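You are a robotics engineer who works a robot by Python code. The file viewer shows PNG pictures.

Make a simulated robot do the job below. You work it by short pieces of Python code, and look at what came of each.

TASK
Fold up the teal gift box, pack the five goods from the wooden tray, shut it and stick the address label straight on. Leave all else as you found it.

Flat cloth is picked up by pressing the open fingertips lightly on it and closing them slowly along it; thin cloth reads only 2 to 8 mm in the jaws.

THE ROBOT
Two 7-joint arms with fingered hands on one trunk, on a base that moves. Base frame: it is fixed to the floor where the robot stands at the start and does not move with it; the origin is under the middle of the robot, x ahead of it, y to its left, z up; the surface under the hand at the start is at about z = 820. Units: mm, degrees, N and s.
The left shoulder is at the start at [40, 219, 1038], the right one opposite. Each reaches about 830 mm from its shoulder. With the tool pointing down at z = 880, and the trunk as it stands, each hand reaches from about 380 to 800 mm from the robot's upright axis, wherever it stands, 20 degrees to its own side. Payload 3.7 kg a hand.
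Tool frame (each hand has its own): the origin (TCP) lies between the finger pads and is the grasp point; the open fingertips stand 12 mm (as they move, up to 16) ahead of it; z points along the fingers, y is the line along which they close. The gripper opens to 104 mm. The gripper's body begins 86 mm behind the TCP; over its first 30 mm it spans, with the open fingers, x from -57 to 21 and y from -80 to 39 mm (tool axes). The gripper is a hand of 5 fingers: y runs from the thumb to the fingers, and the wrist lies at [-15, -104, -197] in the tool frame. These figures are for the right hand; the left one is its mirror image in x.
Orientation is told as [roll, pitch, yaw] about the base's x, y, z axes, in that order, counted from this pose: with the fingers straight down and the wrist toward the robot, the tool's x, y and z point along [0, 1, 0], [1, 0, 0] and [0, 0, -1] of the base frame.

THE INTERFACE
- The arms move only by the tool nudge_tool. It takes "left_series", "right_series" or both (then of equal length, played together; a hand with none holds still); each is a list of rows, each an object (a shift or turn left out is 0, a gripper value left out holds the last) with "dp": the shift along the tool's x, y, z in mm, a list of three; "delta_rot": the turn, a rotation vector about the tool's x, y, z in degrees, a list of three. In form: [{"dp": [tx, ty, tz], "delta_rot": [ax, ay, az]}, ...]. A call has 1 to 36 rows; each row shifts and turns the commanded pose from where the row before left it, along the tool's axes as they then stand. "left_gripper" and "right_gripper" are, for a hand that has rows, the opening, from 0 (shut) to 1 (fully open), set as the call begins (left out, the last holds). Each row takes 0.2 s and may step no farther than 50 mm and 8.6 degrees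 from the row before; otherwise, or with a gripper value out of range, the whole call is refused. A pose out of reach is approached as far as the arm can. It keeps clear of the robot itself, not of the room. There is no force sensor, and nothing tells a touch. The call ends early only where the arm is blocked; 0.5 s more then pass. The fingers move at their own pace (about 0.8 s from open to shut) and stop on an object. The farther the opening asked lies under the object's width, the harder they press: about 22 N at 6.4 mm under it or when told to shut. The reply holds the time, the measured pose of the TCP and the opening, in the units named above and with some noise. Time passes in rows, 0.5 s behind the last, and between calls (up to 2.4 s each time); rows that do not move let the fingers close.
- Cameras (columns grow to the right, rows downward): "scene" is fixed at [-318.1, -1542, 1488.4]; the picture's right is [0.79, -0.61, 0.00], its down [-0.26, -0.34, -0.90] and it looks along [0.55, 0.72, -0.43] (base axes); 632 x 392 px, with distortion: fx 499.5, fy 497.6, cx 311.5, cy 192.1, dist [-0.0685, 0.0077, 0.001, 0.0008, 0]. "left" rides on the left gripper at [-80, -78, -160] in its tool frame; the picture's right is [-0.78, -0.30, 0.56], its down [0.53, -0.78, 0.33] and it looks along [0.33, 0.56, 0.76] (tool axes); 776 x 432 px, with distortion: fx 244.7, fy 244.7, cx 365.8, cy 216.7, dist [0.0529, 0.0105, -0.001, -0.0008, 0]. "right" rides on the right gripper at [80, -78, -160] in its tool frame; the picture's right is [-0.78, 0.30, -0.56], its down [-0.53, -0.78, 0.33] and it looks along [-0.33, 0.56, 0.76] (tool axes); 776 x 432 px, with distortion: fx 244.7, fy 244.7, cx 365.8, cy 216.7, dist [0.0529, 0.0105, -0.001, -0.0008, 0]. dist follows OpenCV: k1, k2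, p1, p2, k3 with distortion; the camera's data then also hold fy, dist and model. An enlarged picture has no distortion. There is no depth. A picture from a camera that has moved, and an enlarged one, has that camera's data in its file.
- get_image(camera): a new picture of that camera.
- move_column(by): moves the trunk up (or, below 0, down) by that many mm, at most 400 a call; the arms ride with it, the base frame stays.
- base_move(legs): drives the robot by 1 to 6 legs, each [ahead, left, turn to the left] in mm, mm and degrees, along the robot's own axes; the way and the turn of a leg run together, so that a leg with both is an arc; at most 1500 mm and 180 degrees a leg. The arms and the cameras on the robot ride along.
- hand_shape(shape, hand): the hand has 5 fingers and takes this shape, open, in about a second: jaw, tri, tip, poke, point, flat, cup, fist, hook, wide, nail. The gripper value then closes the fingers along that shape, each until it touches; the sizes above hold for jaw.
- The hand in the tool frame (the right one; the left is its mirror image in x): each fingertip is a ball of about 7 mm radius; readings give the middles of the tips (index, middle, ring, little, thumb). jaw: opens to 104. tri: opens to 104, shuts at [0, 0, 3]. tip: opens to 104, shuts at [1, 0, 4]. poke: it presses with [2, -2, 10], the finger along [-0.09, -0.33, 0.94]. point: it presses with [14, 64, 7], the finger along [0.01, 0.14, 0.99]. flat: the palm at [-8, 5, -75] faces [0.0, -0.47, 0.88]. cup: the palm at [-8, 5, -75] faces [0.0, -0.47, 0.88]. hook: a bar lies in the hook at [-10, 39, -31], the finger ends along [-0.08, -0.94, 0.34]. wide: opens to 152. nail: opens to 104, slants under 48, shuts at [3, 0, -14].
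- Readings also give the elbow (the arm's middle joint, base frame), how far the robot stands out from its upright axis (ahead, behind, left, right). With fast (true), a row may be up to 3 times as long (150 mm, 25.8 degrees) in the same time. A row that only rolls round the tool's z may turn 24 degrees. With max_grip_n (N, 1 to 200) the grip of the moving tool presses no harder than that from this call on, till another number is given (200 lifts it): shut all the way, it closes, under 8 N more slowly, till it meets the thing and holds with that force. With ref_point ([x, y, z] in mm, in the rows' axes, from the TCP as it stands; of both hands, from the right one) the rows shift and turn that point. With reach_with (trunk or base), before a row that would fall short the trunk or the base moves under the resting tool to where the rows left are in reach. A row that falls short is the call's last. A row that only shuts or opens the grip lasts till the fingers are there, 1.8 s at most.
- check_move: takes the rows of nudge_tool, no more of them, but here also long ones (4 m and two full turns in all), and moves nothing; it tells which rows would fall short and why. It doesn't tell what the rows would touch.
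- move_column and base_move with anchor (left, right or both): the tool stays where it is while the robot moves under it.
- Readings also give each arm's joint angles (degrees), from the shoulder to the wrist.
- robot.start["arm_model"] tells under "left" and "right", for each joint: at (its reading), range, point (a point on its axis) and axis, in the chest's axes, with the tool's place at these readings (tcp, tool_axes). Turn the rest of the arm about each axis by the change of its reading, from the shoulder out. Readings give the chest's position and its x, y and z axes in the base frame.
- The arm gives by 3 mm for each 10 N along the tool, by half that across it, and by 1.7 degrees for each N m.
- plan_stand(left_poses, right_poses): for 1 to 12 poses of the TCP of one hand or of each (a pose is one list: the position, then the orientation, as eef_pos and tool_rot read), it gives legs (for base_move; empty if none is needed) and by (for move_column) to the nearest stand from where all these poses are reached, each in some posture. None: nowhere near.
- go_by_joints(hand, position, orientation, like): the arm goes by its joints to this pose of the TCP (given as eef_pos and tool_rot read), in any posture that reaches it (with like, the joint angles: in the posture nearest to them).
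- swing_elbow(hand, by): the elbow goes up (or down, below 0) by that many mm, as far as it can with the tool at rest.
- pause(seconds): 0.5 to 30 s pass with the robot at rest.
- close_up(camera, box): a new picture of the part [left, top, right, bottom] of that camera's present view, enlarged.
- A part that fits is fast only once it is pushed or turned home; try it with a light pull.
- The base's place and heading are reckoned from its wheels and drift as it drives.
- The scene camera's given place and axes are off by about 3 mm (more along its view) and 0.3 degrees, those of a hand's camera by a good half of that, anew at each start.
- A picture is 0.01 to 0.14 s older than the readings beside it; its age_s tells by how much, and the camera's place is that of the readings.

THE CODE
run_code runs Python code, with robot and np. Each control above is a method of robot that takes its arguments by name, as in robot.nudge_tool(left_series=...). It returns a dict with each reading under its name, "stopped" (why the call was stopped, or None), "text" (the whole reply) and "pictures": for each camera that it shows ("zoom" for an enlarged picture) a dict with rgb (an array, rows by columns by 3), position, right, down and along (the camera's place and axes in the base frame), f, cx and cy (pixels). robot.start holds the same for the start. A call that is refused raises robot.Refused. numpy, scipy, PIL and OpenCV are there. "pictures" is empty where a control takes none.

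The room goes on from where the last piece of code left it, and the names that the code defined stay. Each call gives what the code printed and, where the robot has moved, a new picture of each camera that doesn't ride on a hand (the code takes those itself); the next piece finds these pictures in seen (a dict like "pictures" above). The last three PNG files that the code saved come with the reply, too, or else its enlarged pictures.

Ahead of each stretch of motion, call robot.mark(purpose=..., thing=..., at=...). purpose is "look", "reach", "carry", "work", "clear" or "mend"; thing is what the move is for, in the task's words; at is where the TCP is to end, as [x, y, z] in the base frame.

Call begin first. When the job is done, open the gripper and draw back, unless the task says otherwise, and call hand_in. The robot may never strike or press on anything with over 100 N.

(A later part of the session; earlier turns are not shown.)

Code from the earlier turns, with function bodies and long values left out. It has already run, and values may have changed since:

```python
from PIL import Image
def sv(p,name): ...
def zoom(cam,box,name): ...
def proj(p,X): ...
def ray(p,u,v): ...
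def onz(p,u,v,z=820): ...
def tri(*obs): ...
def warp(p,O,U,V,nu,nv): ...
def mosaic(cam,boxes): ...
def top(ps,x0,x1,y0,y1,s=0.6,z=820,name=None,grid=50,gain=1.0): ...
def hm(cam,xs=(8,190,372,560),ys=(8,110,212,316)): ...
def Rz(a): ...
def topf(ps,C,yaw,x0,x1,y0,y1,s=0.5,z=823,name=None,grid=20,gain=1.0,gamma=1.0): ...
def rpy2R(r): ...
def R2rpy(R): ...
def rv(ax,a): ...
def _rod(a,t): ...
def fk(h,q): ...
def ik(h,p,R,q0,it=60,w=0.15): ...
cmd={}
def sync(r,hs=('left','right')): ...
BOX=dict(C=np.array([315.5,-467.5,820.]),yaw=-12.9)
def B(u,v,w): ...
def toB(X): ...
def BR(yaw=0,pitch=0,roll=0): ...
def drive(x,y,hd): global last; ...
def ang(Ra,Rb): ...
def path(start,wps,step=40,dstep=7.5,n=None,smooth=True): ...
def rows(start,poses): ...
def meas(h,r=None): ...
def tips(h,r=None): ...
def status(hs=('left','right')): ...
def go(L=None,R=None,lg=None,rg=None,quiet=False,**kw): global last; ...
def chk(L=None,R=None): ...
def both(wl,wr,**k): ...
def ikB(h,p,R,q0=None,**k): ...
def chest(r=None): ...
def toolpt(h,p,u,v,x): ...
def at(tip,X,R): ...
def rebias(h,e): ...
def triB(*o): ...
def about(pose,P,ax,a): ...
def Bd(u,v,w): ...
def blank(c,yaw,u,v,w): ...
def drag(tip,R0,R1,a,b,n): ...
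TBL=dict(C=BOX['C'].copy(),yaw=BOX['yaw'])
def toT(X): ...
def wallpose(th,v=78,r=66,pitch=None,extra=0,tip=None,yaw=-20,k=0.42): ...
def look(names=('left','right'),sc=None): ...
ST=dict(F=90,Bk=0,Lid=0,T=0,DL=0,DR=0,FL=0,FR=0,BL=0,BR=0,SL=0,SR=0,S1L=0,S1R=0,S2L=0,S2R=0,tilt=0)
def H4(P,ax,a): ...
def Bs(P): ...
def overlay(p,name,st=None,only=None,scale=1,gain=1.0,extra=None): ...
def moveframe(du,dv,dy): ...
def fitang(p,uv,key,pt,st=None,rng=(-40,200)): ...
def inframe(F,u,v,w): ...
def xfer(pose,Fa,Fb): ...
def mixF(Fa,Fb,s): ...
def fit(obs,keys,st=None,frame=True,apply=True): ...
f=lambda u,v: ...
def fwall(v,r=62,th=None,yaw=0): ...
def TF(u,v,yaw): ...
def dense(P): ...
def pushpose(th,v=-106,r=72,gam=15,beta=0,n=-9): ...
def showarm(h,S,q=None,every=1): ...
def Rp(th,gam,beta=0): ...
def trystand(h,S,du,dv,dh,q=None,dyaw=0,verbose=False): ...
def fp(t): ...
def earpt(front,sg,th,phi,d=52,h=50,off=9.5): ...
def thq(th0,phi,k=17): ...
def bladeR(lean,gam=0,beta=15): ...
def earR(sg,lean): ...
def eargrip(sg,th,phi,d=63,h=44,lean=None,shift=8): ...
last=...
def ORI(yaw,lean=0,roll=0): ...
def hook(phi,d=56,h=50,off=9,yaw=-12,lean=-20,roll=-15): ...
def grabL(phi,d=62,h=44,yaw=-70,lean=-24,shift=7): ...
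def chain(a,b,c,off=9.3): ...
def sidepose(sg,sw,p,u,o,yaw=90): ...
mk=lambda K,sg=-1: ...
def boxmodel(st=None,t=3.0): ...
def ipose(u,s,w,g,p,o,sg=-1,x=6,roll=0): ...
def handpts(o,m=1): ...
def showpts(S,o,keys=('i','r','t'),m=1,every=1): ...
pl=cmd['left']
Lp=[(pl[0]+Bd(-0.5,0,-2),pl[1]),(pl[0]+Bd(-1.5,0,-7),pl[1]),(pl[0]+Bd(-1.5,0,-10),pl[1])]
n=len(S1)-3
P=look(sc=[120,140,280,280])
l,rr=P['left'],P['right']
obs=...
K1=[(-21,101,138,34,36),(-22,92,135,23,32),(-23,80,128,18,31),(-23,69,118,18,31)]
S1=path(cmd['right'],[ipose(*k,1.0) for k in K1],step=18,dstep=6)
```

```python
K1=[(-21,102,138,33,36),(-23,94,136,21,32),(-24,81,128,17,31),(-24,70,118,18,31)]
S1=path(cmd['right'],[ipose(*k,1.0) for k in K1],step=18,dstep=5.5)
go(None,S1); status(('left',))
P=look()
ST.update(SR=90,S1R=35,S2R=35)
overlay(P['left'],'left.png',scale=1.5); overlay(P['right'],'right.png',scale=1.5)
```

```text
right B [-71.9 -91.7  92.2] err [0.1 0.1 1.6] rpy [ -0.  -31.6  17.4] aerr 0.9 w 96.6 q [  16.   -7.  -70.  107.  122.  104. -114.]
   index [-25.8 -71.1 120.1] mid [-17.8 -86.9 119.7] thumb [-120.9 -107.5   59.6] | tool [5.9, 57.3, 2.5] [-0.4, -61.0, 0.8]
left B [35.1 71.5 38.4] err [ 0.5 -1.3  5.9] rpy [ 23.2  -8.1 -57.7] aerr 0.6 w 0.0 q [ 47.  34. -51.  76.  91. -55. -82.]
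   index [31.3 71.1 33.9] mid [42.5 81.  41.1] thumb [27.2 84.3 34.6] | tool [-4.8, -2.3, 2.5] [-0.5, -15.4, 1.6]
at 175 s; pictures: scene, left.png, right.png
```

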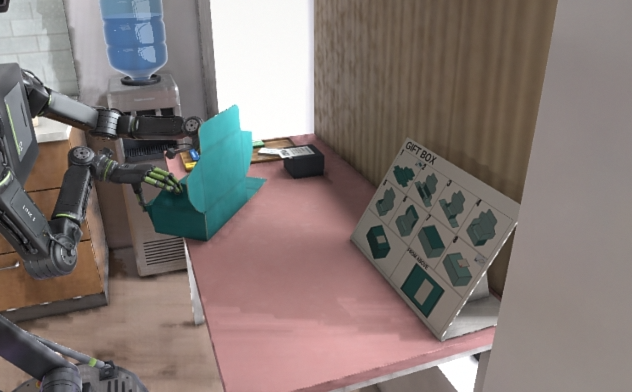

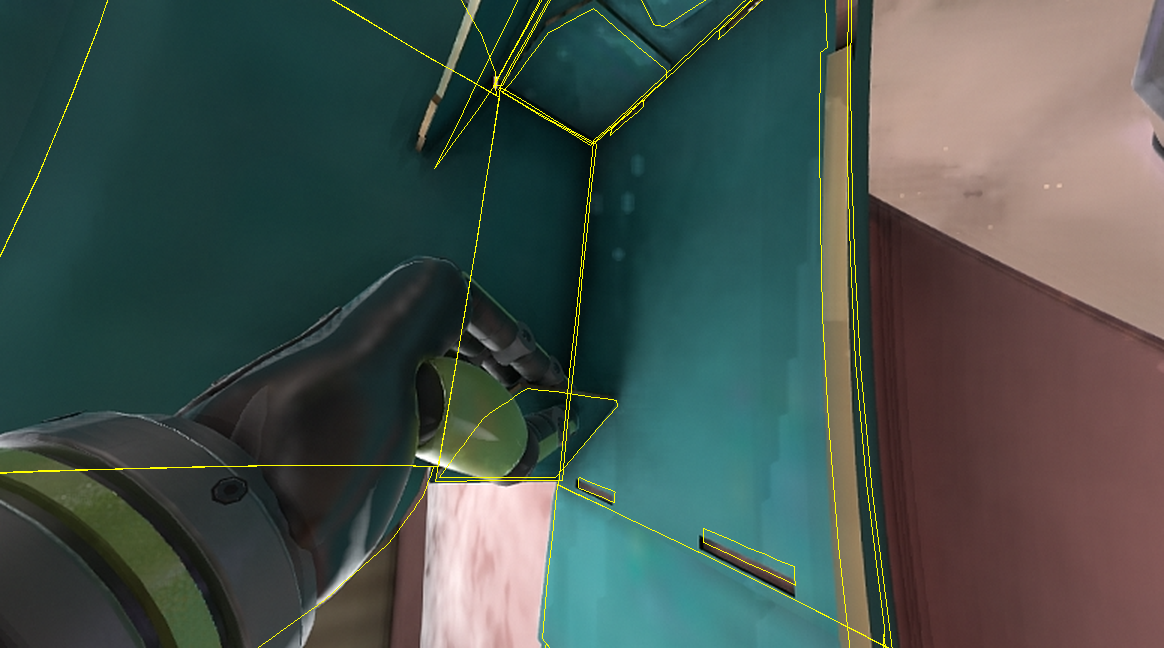

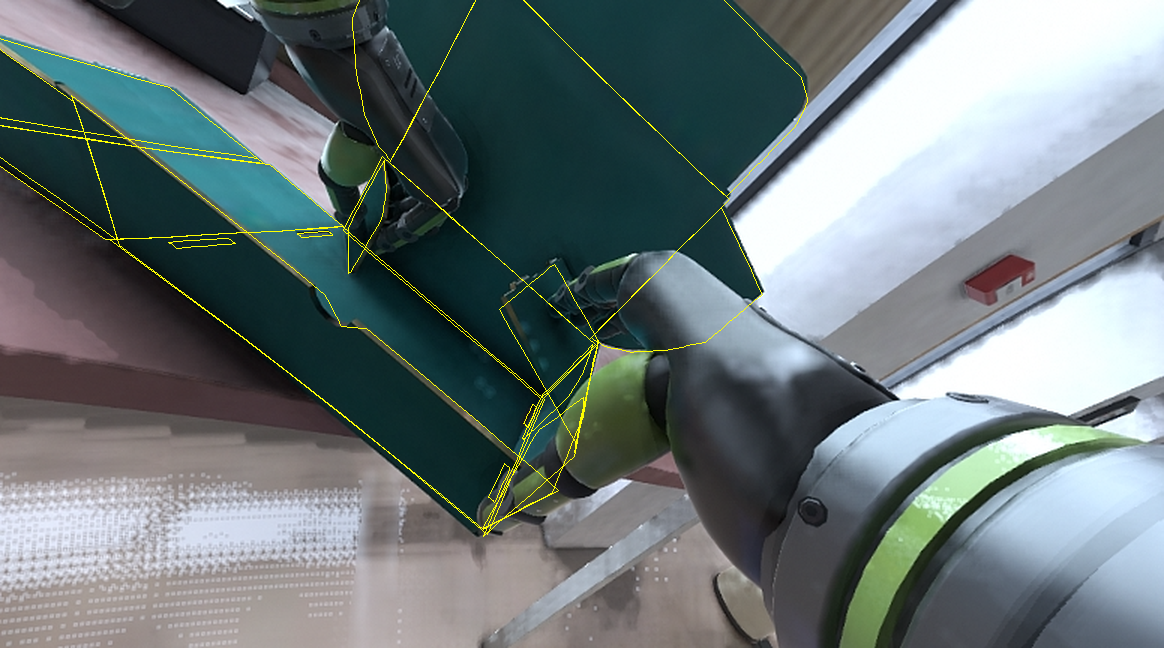

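```python
l,rr=P['left'],P['right']
obs=[(l,f(747,565),'slotL-1',None),(l,f(595,494),'slotL1',None),(l,f(557,484),'base',2),(l,f(419,148),'S2R',2),(rr,f(504,299),'S2R',1),(rr,f(478,534),'base',0),(rr,f(310,286),'F',4)]
x=fit(obs,['F','S2R'],st=dict(SR=90,S1R=32,S2R=32)); ST['S1R']=32
K2=[(-25,66,111,24,30),(-24,60,96,32,28),(-24,56,81,36,26)]
S2=path(cmd['right'],[ipose(*k,0.8) for k in K2],step=9,dstep=4)
showpts(S2,0.8,('i','r','l','t'))
r=chk(None,S2)
if 'fall short' not in r['text']:
    robot.mark(purpose='work',thing='right side wall of the gift box',at=[float(x) for x in S2[-1][0]])
    go(None,S2,rg=0.8); status(('left',))
    P=look(sc=[120,140,280,280])
    ST.update(SR=90,S1R=55,S2R=55,F=88)
    overlay(P['left'],'left.png',scale=1.5); overlay(P['right'],'right.png',scale=1.5)
```

```text
frame [-3.1  2.7 -1.5] {'F': np.float64(72.1), 'S2R': np.float64(30.5)} res mm [-1.3  0.2 -0.1 -1.   0.6  1.3  0.3  1.8  1.5 -1.2 -0.8  2.6  0.2  0.5]
0 ('i', [-25, -67, 111]) ('r', [-13, -99, 114]) ('l', [-14, -115, 128]) ('t', [-101, -106, 62])
1 ('i', [-25, -63, 107]) ('r', [-11, -94, 110]) ('l', [-10, -111, 124]) ('t', [-98, -108, 60])
2 ('i', [-24, -61, 99]) ('r', [-8, -91, 102]) ('l', [-6, -107, 116]) ('t', [-96, -110, 53])
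3 ('i', [-24, -59, 91]) ('r', [-6, -88, 94]) ('l', [-3, -104, 108]) ('t', [-94, -112, 46])
4 ('i', [-24, -56, 81]) ('r', [-5, -84, 84]) ('l', [-1, -100, 98]) ('t', [-92, -113, 38])
every row is in reach
right fingertips at the last pose, as now bent (base frame): [[141.0, -359.0, 901.0], [142.0, -378.0, 906.0], [135.0, -393.0, 909.0], [120.0, -403.0, 925.0], [43.0, -331.0, 855.0]]
right B [-60.7 -88.5  78.2] err [-3.7 -1.1 15.4] rpy [  1.4 -28.5  33.9] aerr 3.1 w 82.7 q [  18.    3.  -70.  114.  137.   92. -117.]
   index [-24.  -60.1  99.3] mid [-15.  -73.6 100.9] thumb [ -97.2 -108.2   52.4] | tool [3.0, 50.8, 3.7] [4.0, -48.6, 3.1]
left B [37.4 72.7 39.4] err [1.6 1.6 6.9] rpy [ 23.6  -8.  -56. ] aerr 1.1 w 0.0 q [ 48.  34. -51.  75.  91. -55. -83.]
   index [33.1 71.9 34.4] mid [44.5 82.4 42.2] thumb [29.1 85.2 35.6] | tool [-5.5, -2.4, 2.7] [-0.5, -15.4, 1.6]
at 179 s; pictures: scene, z3.png, left.png, right.png
```

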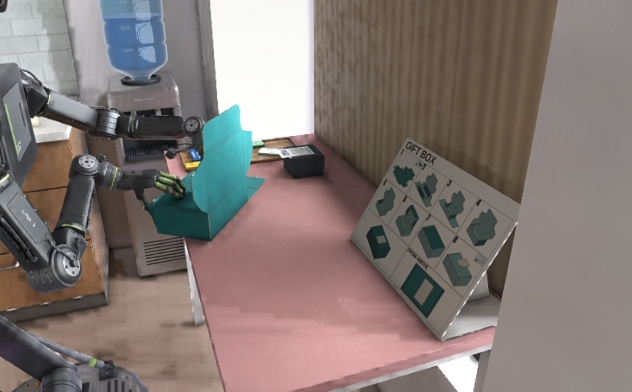

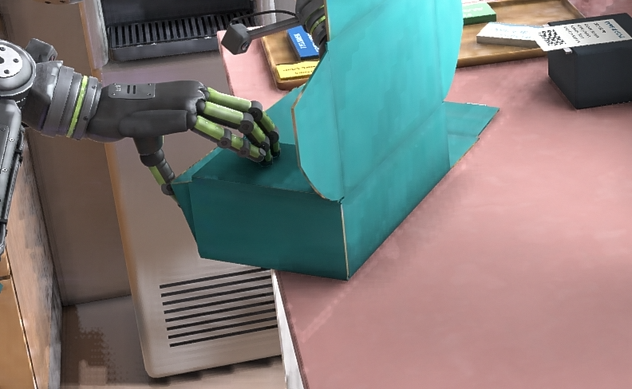

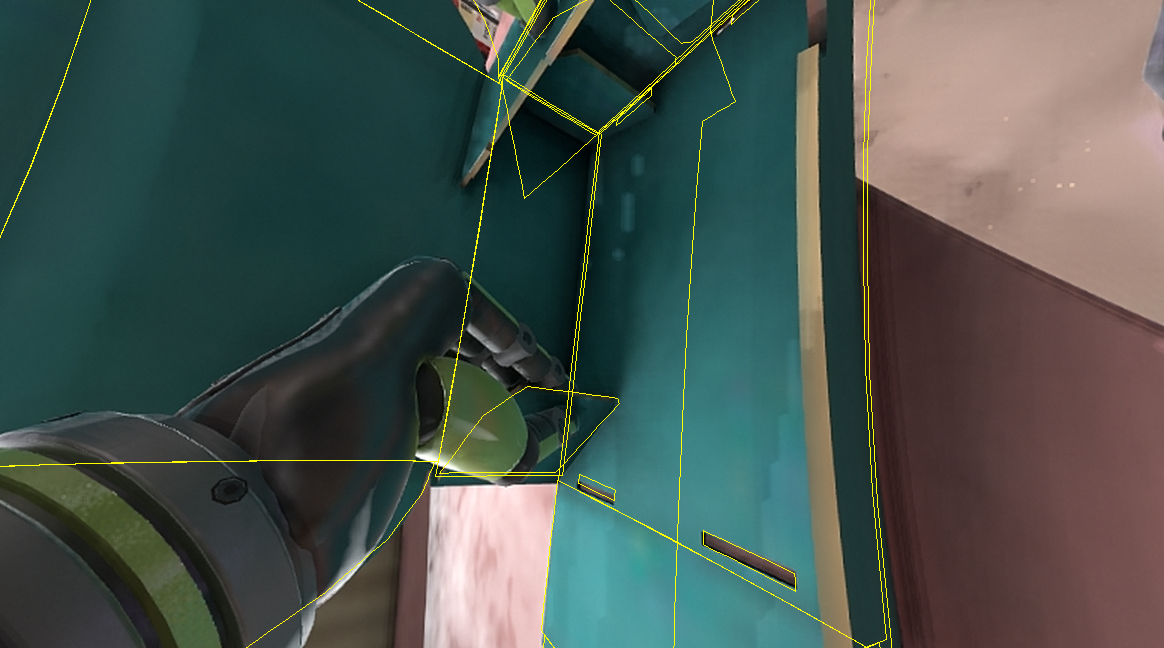

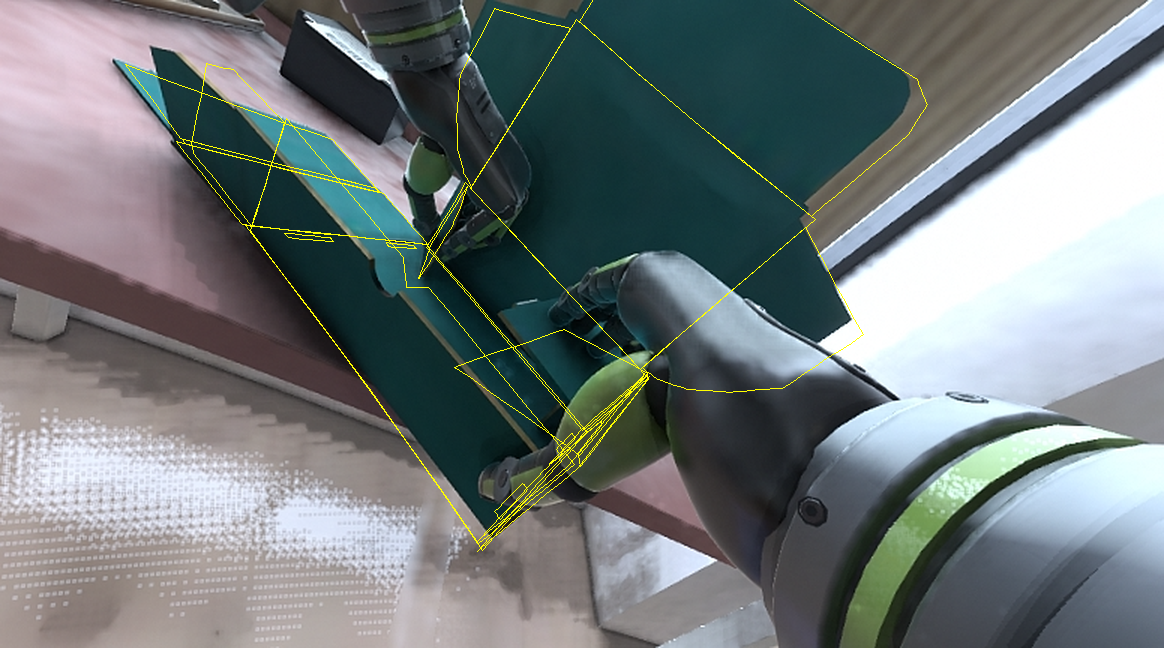

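```python
z1=zoom('left',[280,0,540,145],'z1.png')
I=Image.fromarray(np.clip((z1['rgb']/255.)**0.6*255*1.3,0,255).astype(np.uint8)).resize((1164,648),Image.LANCZOS); I.save('z1.png')
z2=zoom('right',[230,170,510,400],'z2.png')
I=Image.fromarray(np.clip((z2['rgb']/255.)**0.6*255*1.2,0,255).astype(np.uint8)).resize((1164,648),Image.LANCZOS); I.save('z2.png')
z3=zoom('scene',[140,175,240,245],'z3.png')
```

```text
at 179 s; pictures: z1.png, z2.png, z3.png
```

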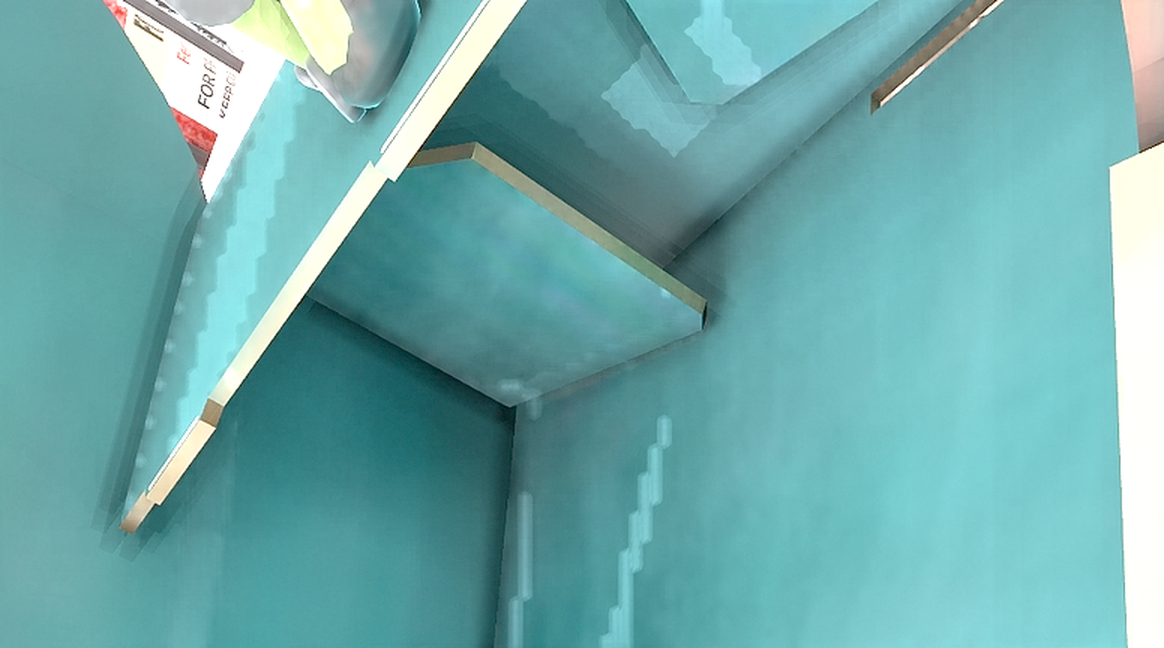

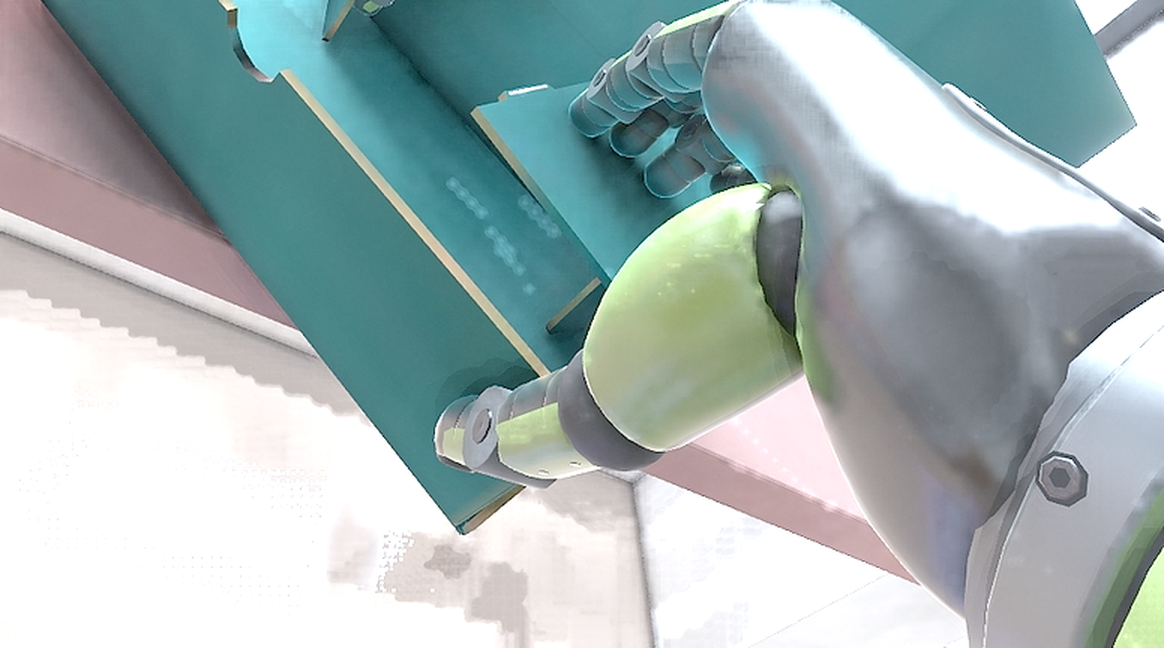

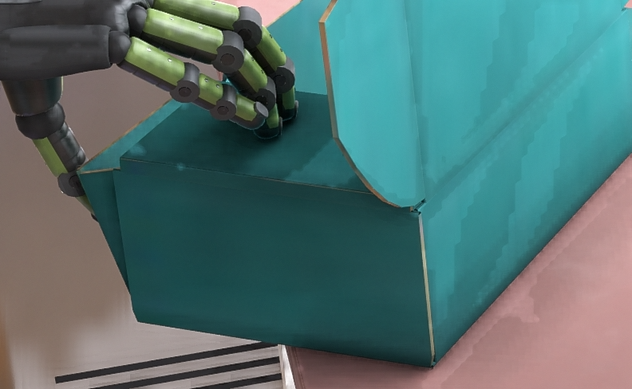

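```python
l,rr=P['left'],P['right']
obs=[(l,f(749,560),'slotL-1',None),(l,f(596,493),'slotL1',None),(l,f(557,485),'base',2),(l,f(431,487),'Bk',2),(z1,f(705,312),'BR',(1,2)),(z1,f(474,150),'BR',3),(z1,f(512,405),'Bk',0),(z1,f(700,102),'FR',(1,2)),(z1,f(128,528),'S2R',2),
(z2,f(476,110),'S2R',1),(z2,f(286,72),'F',2),(z2,f(226,5),'F',4),(z2,f(462,532),'base',0),(l,f(800,50),'F',4)]
ST['S1R']=40
x=fit(obs,['F','Bk','BR','FR','SR','S2R'],st=dict(SR=90,S2R=42,BR=115,FR=100,F=77))
def gam(p,g=0.6,k=1.25):
    q=dict(p); q['rgb']=np.clip((p['rgb']/255.)**g*255*k,0,255).astype(np.uint8); return q
overlay(gam(z1),'z1.png',scale=1.5); overlay(gam(z2),'z2.png',scale=1.5)
status(); print(toT(BOX['C']),BOX['yaw']-TBL['yaw']); print(tips('right'))
```

```text
frame [4.1 2.4 1.9] {'F': np.float64(72.4), 'Bk': np.float64(89.9), 'BR': np.float64(106.3), 'FR': np.float64(92.9), 'SR': np.float64(88.0), 'S2R': np.float64(44.3)} res mm [-2.3 -0.2 -0.8  0.2  0.5  2.5  0.9 -0.9  0.1  0.  -0.1 -0.   3.5  2.5  1.  -0.  -1.1  1.2  0.5  1.3 -1.   1.2  1.   2.5 -0.3  3.6  1.   2.4]
left B [35.5 69.2 39.4] err [1.6 1.5 6.9] rpy [ 23.6  -8.  -57.8] aerr 1.1 w 0.0 q [ 48.  34. -51.  75.  91. -55. -83.]
   index [31.3 68.5 34.4] mid [42.9 78.7 42.2] thumb [27.7 82.  35.6] | tool [-5.5, -2.4, 2.7] [-0.5, -15.4, 1.6]
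right B [-67.8 -88.7  78.2] err [-3.7 -1.  15.4] rpy [  1.4 -28.5  32.1] aerr 3.1 w 82.7 q [  18.    3.  -70.  114.  137.   92. -117.]
   index [-30.1 -61.5  99.3] mid [-21.6 -75.3 100.9] thumb [-104.9 -107.2   52.4] | tool [3.0, 50.8, 3.7] [4.0, -48.6, 3.1]
[19.1 79.2  0. ] -36.45261546128549
[[ -30.1  -61.5   99.3]
 [ -21.6  -75.3  100.9]
 [ -19.1  -92.6   99.4]
 [ -16.9 -106.8  111.5]
 [-104.9 -107.2   52.4]]
at 179 s; pictures: z1.png, z2.png
```

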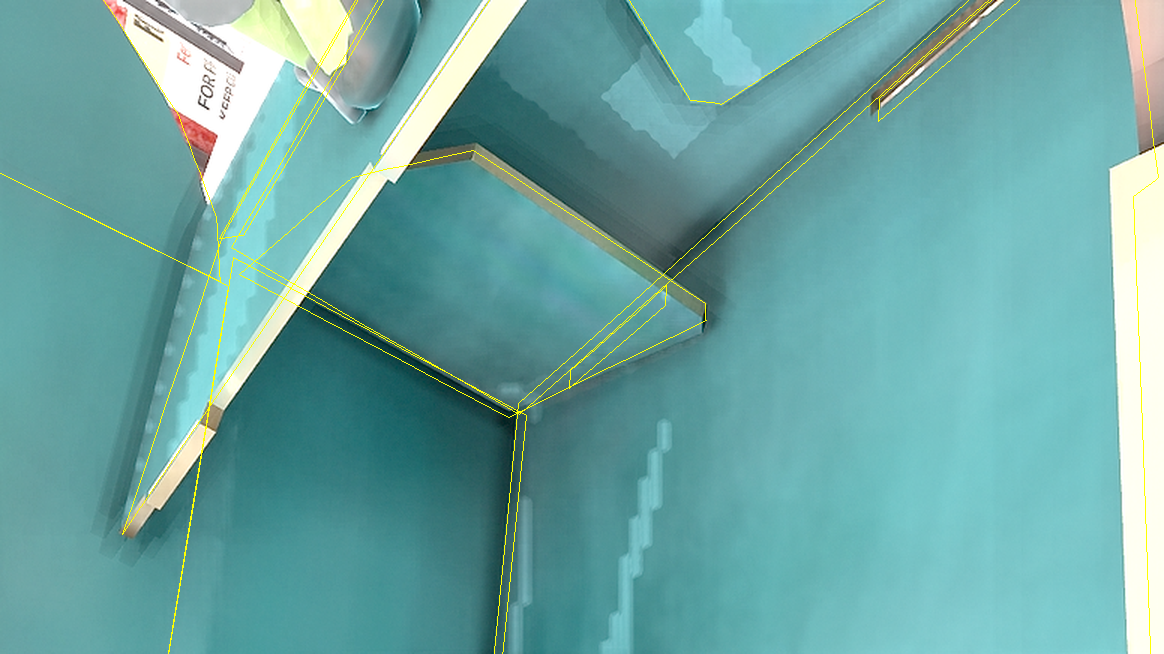

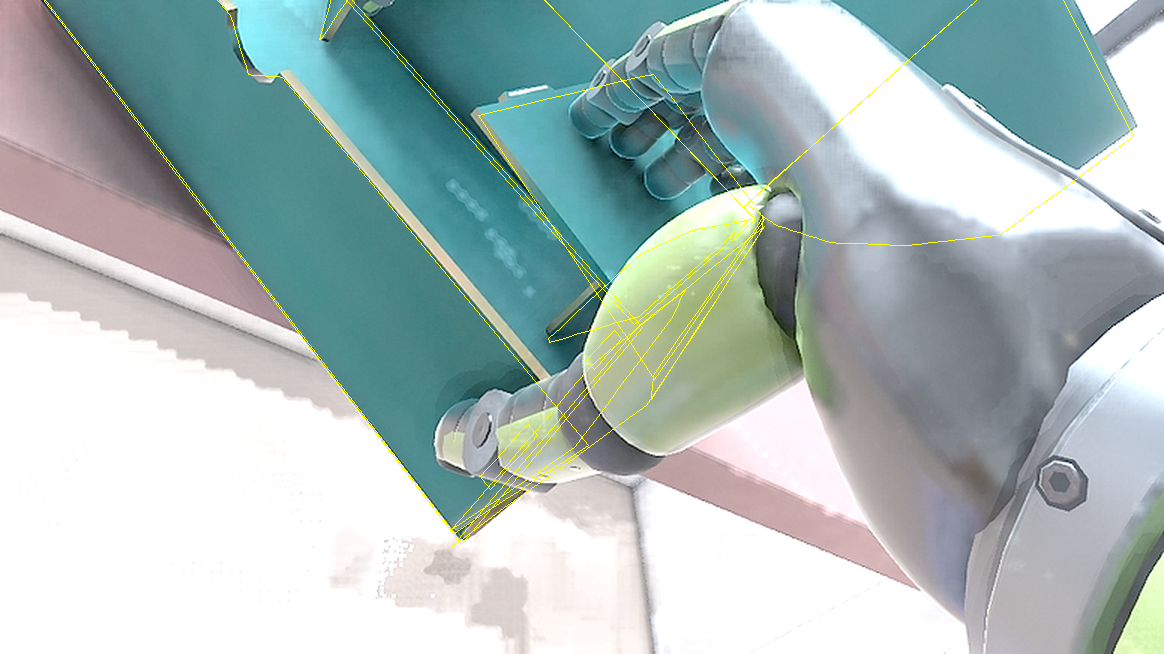

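```python
KA=[(-29,62,101,33,29),(-30,64,109,31,32),(-30,66,113,30,36)]
SA=path(cmd['right'],[ipose(*k,0.72) for k in KA],step=7,dstep=3)
showpts(SA,0.72,('i','r','t'))
pl=cmd['left']; n=len(SA); Ls=[pl]*(n-2)+[(pl[0]+Bd(1,0,4),pl[1]),(pl[0]+Bd(2,0,8.5),pl[1])]
robot.mark(purpose='mend',thing='front wall of the gift box',at=[float(x) for x in SA[-1][0]])
go(None,SA[:2],quiet=True)
go(Ls[2:],SA[2:],rg=0.72)
P=look()
ST.update(SR=90,S1R=35,S2R=35,F=87,BR=88)
overlay(gam(P['left'],0.8,1.1),'left.png',scale=1.5); overlay(gam(P['right'],0.8,1.1),'right.png',scale=1.5)
```

```text
0 ('i', [-31, -60, 87]) ('r', [-13, -89, 90]) ('t', [-94, -110, 47])
1 ('i', [-29, -61, 94]) ('r', [-12, -90, 97]) ('t', [-93, -110, 52])
2 ('i', [-29, -62, 100]) ('r', [-12, -91, 103]) ('t', [-92, -110, 57])
3 ('i', [-30, -63, 107]) ('r', [-13, -93, 109]) ('t', [-92, -109, 61])
4 ('i', [-30, -65, 111]) ('r', [-14, -95, 113]) ('t', [-92, -108, 62])
5 ('i', [-30, -66, 113]) ('r', [-15, -96, 116]) ('t', [-90, -108, 61])
left B [36.4 65.5 40.8] err [ 0.5 -2.1 -0.2] rpy [ 22.7  -8.1 -58. ] aerr 0.3 w 0.0 q [ 48.  34. -51.  76.  91. -56. -81.]
   index [32.1 64.9 35.9] mid [43.5 75.5 42.3] thumb [29.  77.5 36.4] | tool [-5.5, -2.4, 2.7] [-0.9, -14.6, 2.2]
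right B [-59.8 -89.9  89.8] err [0.1 0.3 0.1] rpy [  0.1 -36.1  30.2] aerr 0.2 w 43.3 q [  18.    4.  -73.  113.  128.   93. -114.]
   index [-40.8 -72.9 102.8] mid [-31.  -86.  104.8] thumb [ -79.  -100.1   72. ] | tool [5.1, 27.8, 4.2] [0.8, -28.0, 1.6]
at 182 s; pictures: scene, left.png, right.png
```

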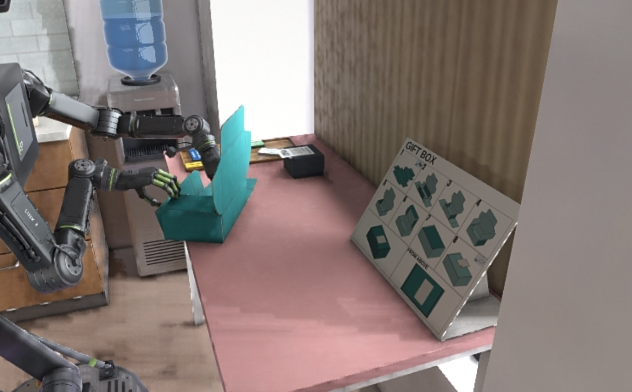

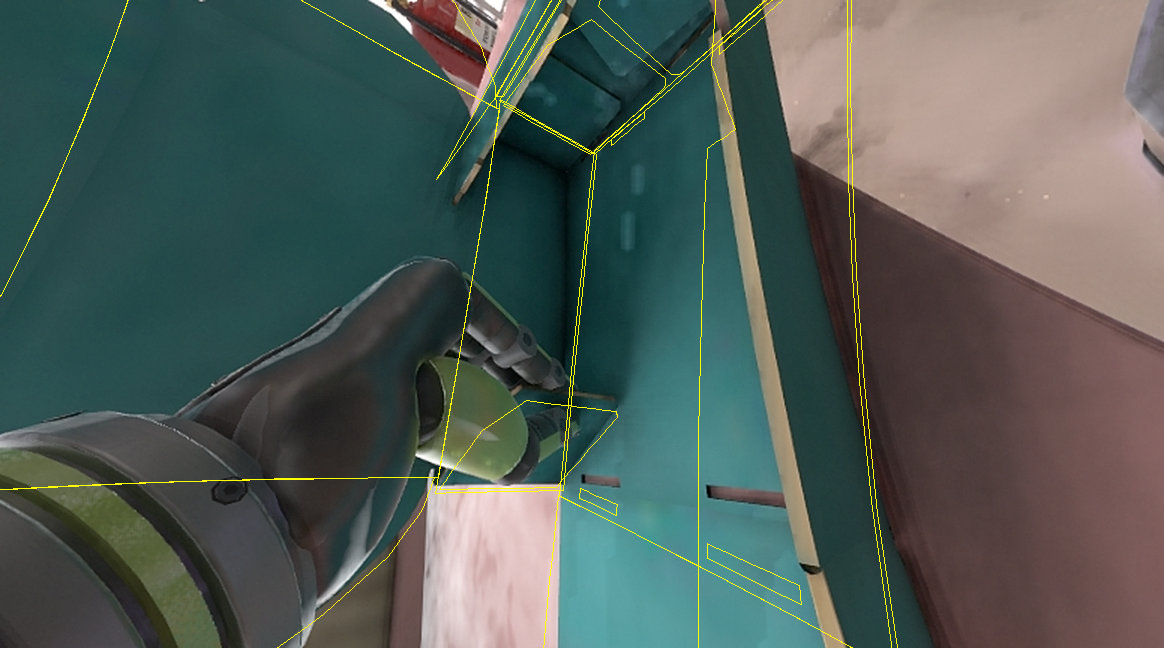

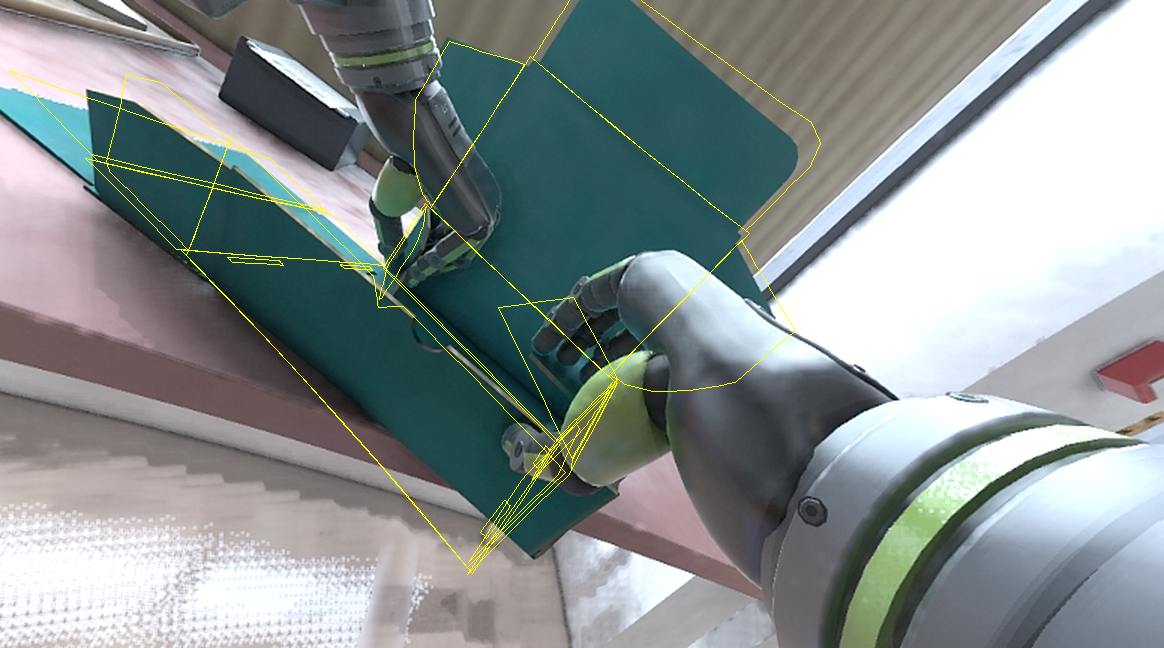

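```python
l,rr=P['left'],P['right']
z2=zoom('right',[230,170,510,400],'z2.png'); z1=zoom('left',[280,0,540,145],'z1.png'); z3=zoom('scene',[140,170,250,250],'z3.png')
obs=[(l,f(601,481),'slotL1',None),(l,f(560,485),'base',2),(l,f(431,483),'Bk',2),(l,f(456,203),'S2R',2),(l,f(810,570),'F',5),(l,f(621,103),'BR',(1,2)),(l,f(568,172),'Bk',0),
(rr,f(531,355),'S2R',1),(rr,f(533,558),'base',0),(rr,f(412,318),'F',4),(rr,f(450,347),'F',2),(rr,f(88,90),'FL',3),(rr,f(234,166),'F',5),(rr,f(619,495),'SR',1)]
ST['S1R']=50
x=fit(obs,['F','Bk','BR','SR','S2R'],st=dict(SR=78,S2R=50,BR=88,F=88))
overlay(gam(z1),'z1.png',scale=1.5); overlay(gam(z2),'z2.png',scale=1.5); sv(z3,'z3.png')
status(); print(toT(BOX['C']),BOX['yaw']-TBL['yaw']); print(tips('right'))
```

```text
frame [ 16.1 -15.5   8.6] {'F': np.float64(76.1), 'Bk': np.float64(86.0), 'BR': np.float64(90.8), 'SR': np.float64(87.4), 'S2R': np.float64(34.3)} res mm [-0.   0.1  2.   2.2  2.7 -0.2 -0.9 -0.5 -0.2  0.7 -0.9  0.   3.1  0.2 -0.3  1.5  0.1  2.5 -0.   0.8 -2.2  0.8  2.4 -0.6 -1.1  0.7  4.5 -6.5]
left B [32.2 77.1 40.8] err [ 0.2 -2.2 -0.2] rpy [ 22.7  -8.1 -66.6] aerr 0.3 w 0.0 q [ 48.  34. -51.  76.  91. -56. -81.]
   index [27.9 77.  35.9] mid [40.7 85.9 42.3] thumb [26.7 90.  36.4] | tool [-5.5, -2.4, 2.7] [-0.9, -14.6, 2.2]
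right B [-86.1 -62.2  89.8] err [0.1 0.3 0.1] rpy [  0.1 -36.1  21.6] aerr 0.2 w 43.3 q [  18.    4.  -73.  113.  128.   93. -114.]
   index [-64.8 -48.3 102.8] mid [-57.1 -62.7 104.8] thumb [-106.6  -69.5   72. ] | tool [5.1, 27.8, 4.2] [0.8, -28.0, 1.6]
[22.9 57.2  0. ] -27.870468105237542
[[ -64.8  -48.3  102.8]
 [ -57.1  -62.7  104.8]
 [ -57.3  -81.1  103.5]
 [ -57.5  -95.7  115.1]
 [-106.6  -69.5   72. ]]
at 182 s; pictures: z1.png, z2.png, z3.png
```

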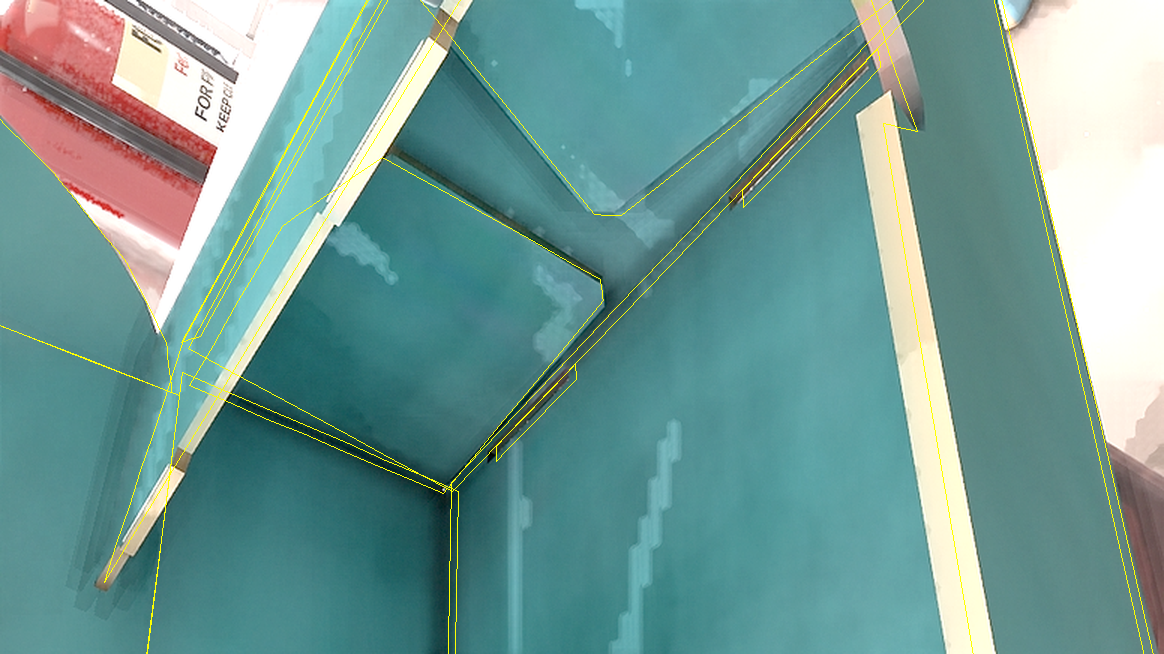

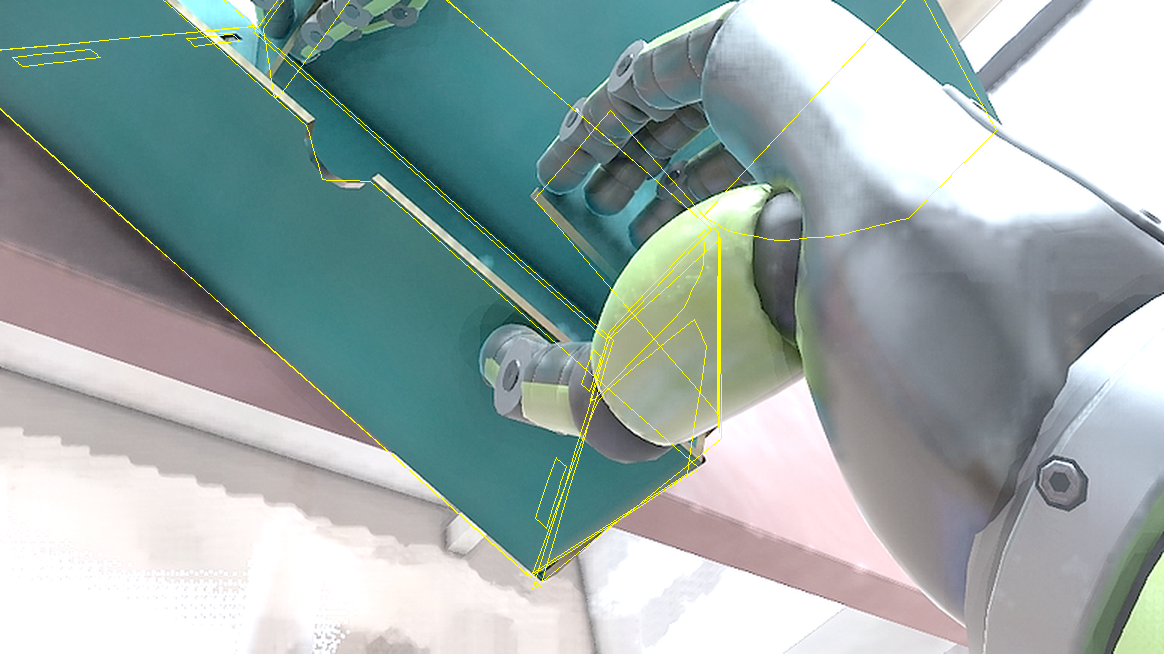

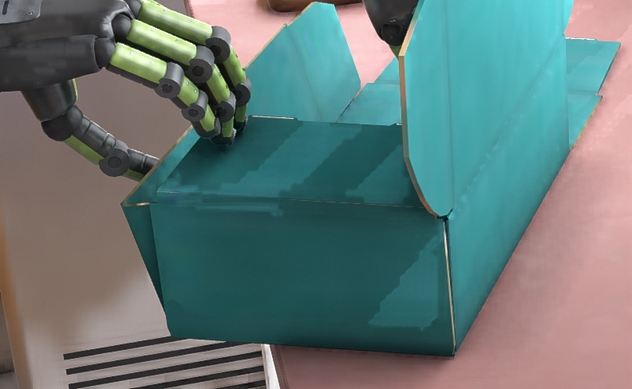

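```python
IX=np.array([5.1,27.8,4.2]); HP={'i':IX,'m':np.array(last['right_fingertips'][1]),'r':np.array(last['right_fingertips'][2]),'l':np.array(last['right_fingertips'][3]),'t':np.array(last['right_fingertips'][4]),'wr':np.array([-15,-104,-197.]),'cam':np.array([80,-78,-160.])}
def jp(u,s,w,g,p,roll=0,tip=None,sg=-1): return at(IX if tip is None else tip,B(u,sg*s,w),Rz(BOX['yaw'])@rv([1,0,0],roll)@rpy2R([0,-p,-sg*g]))
def showh(S,keys='imrt'):
    for i,(p,R_) in enumerate(S): print(i,*[(k,toB(p+R_@HP[k]).round().astype(int).tolist()) for k in keys])
S3=path(cmd['right'],[jp(-64,53,110,24,44),jp(-61,61,117,27,54)],step=6,dstep=4)
showh(S3,['i','m','r','t','wr','cam']); r=chk(None,S3); showarm('right',S3,every=2)
```

```text
0 ('i', [-65, -50, 106]) ('m', [-57, -65, 108]) ('r', [-57, -83, 107]) ('t', [-104, -72, 73]) ('wr', [-269, -157, 177]) ('cam', [-265, -53, 165])
1 ('i', [-64, -52, 109]) ('m', [-56, -67, 112]) ('r', [-56, -85, 109]) ('t', [-101, -74, 73]) ('wr', [-270, -165, 166]) ('cam', [-268, -60, 157])
2 ('i', [-63, -55, 112]) ('m', [-55, -69, 114]) ('r', [-54, -87, 112]) ('t', [-98, -76, 73]) ('wr', [-270, -173, 154]) ('cam', [-269, -68, 148])
3 ('i', [-62, -58, 115]) ('m', [-54, -72, 117]) ('r', [-52, -90, 114]) ('t', [-94, -78, 73]) ('wr', [-269, -180, 141]) ('cam', [-270, -75, 138])
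4 ('i', [-61, -61, 117]) ('m', [-53, -75, 119]) ('r', [-50, -93, 116]) ('t', [-90, -81, 73]) ('wr', [-266, -188, 129]) ('cam', [-269, -83, 128])
every row is in reach
right fingertips at the last pose, as now bent (base frame): [[113.0, -369.0, 937.0], [109.0, -386.0, 939.0], [97.0, -400.0, 936.0], [85.0, -411.0, 945.0], [79.0, -363.0, 893.0]]
0 [-85. -64.  92.] [   8.    2.  -66.  113.  118.   81. -118.] 0.0 elbow [-394. -210.   75.] wrist [-289.   44.  177.]
2 [-81. -69.  95.] [   4.    5.  -64.  113.  110.   72. -113.] 0.0 elbow [-416. -225.   72.] wrist [-297.   31.  154.]
4 [-76. -75.  97.] [   3.    8.  -64.  111.  102.   66. -106.] 0.0 elbow [-425. -245.   73.] wrist [-301.   15.  128.]
at 182 s; pictures: scene
```

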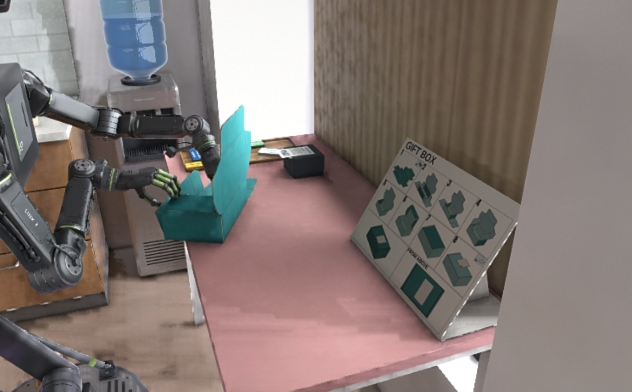

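```python
pl=cmd['left']; Ls=[(pl[0]+Bd(-1.5,0,-7),pl[1]),(pl[0]+Bd(-2.5,0,-12.5),pl[1])]
go(Ls,[cmd['right']]*2+S3)
P=look()
ST.update(SR=88,S1R=37,S2R=37,F=88,Bk=90.5)
overlay(gam(P['left'],0.8,1.1),'left.png',scale=1.5); overlay(gam(P['right'],0.8,1.1),'right.png',scale=1.5)
```

```text
left B [30.3 75.3 38.9] err [ 0.8 -3.9 10.4] rpy [ 23.3  -8.2 -66.6] aerr 0.7 w 0.0 q [ 47.  34. -51.  76.  91. -55. -82.]
   index [26.  75.3 33.9] mid [38.6 82.9 41.6] thumb [25.7 88.9 35.1] | tool [-5.5, -2.4, 2.7] [0.4, -14.7, 2.0]
right B [-76.  -74.3  96.5] err [ 0.2  0.2 -0.5] rpy [  0.7 -54.4  26.5] aerr 0.6 w 73.1 q [  19.   13.  -80.  111.  111.   84. -100.]
   index [-52.7 -56.1 130.2] mid [-45.2 -70.5 130. ] thumb [-97.9 -84.2  57.1] | tool [5.9, 44.3, 4.1] [0.9, -46.0, 3.5]
at 184 s; pictures: scene, left.png, right.png
```

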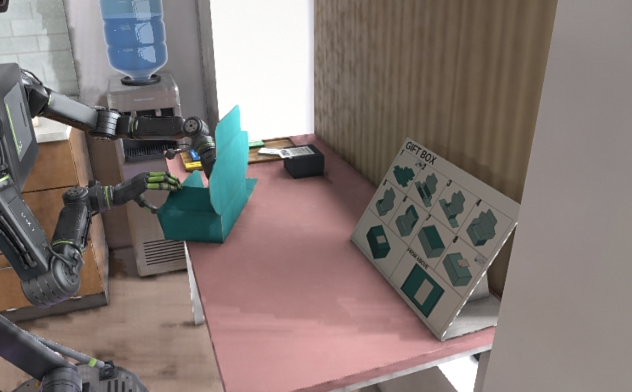

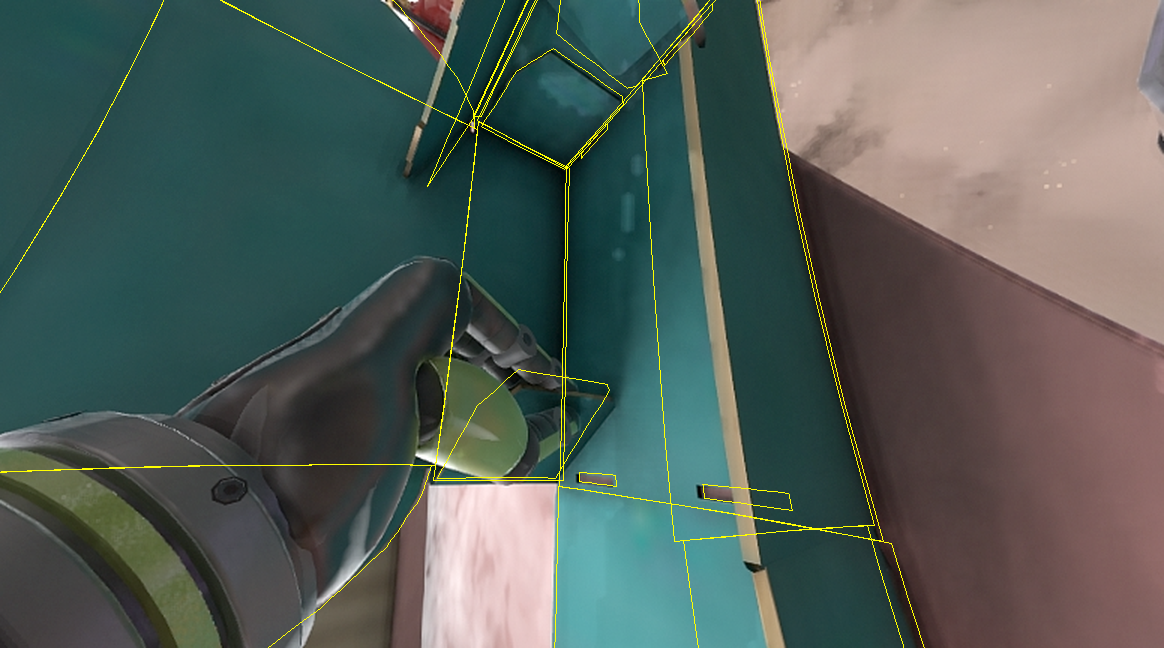

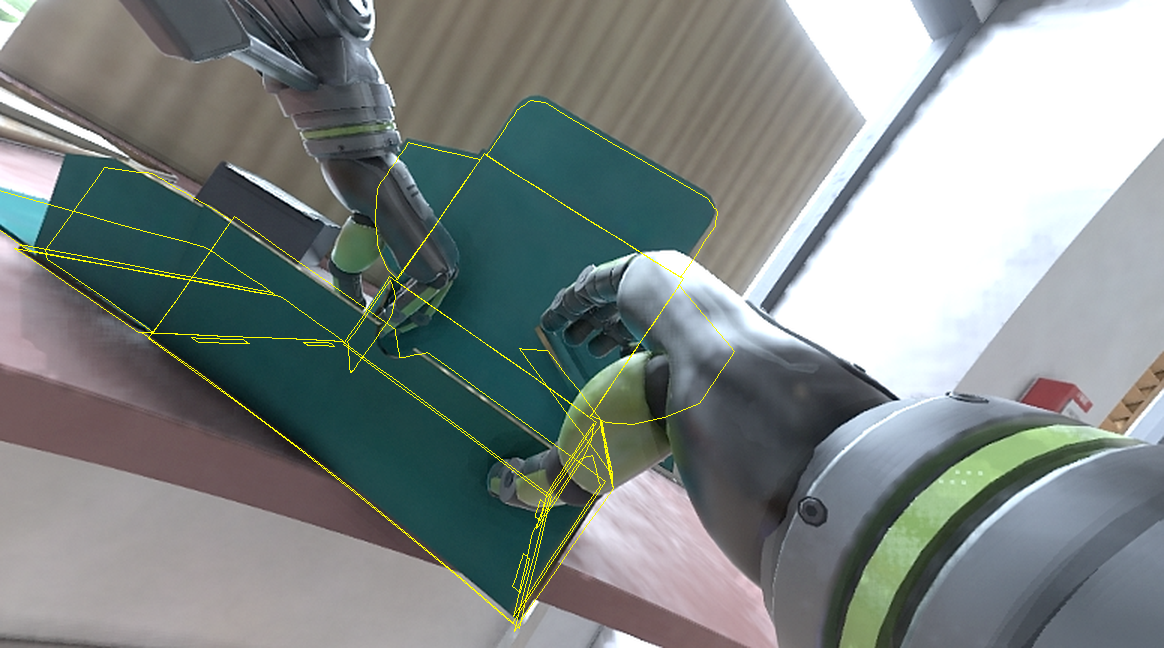

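```python
l,rr=P['left'],P['right']
z2=zoom('right',[290,150,470,300],'z2.png'); z3=zoom('scene',[140,160,240,240],'z3.png')
obs=[(l,f(595,479),'slotL1',None),(l,f(557,485),'base',2),(l,f(429,485),'Bk',2),(l,f(407,174),'S2R',2),(l,f(754,567),'F',5),(l,f(567,167),'Bk',0),
(rr,f(536,328),'S2R',1),(rr,f(517,626),'base',0),(rr,f(417,350),'F',2),(rr,f(64,155),'FL',3)]
ST['S1R']=30
x=fit(obs,['F','Bk','SR','S2R'],st=dict(SR=88,S2R=30,F=82))
overlay(gam(z2),'z2.png',scale=1.5); sv(z3,'z3.png')
print(tips('right')); print(boxmodel()['S2R'])
```

```text
frame [-0.4  0.7  0.2] {'F': np.float64(78.0), 'Bk': np.float64(85.0), 'SR': np.float64(90.2), 'S2R': np.float64(31.7)} res mm [ 1.3  0.7  2.   1.8  0.4 -1.7 -1.1  0.4  1.8  0.1  1.5  1.9 -0.1  1.1  0.6  0.6 -2.3  2.   2.5  0.3]
[[ -52.4  -56.6  130.2]
 [ -45.   -71.   130. ]
 [ -40.   -88.1  132.8]
 [ -43.5 -105.9  139.6]
 [ -97.7  -84.5   57.1]]
[[ -76.  -121.7   86.8]
 [ -73.   -51.5  124.2]
 [  73.   -51.5  124.2]
 [  76.  -121.7   86.8]]
at 184 s; pictures: z2.png, z3.png
```

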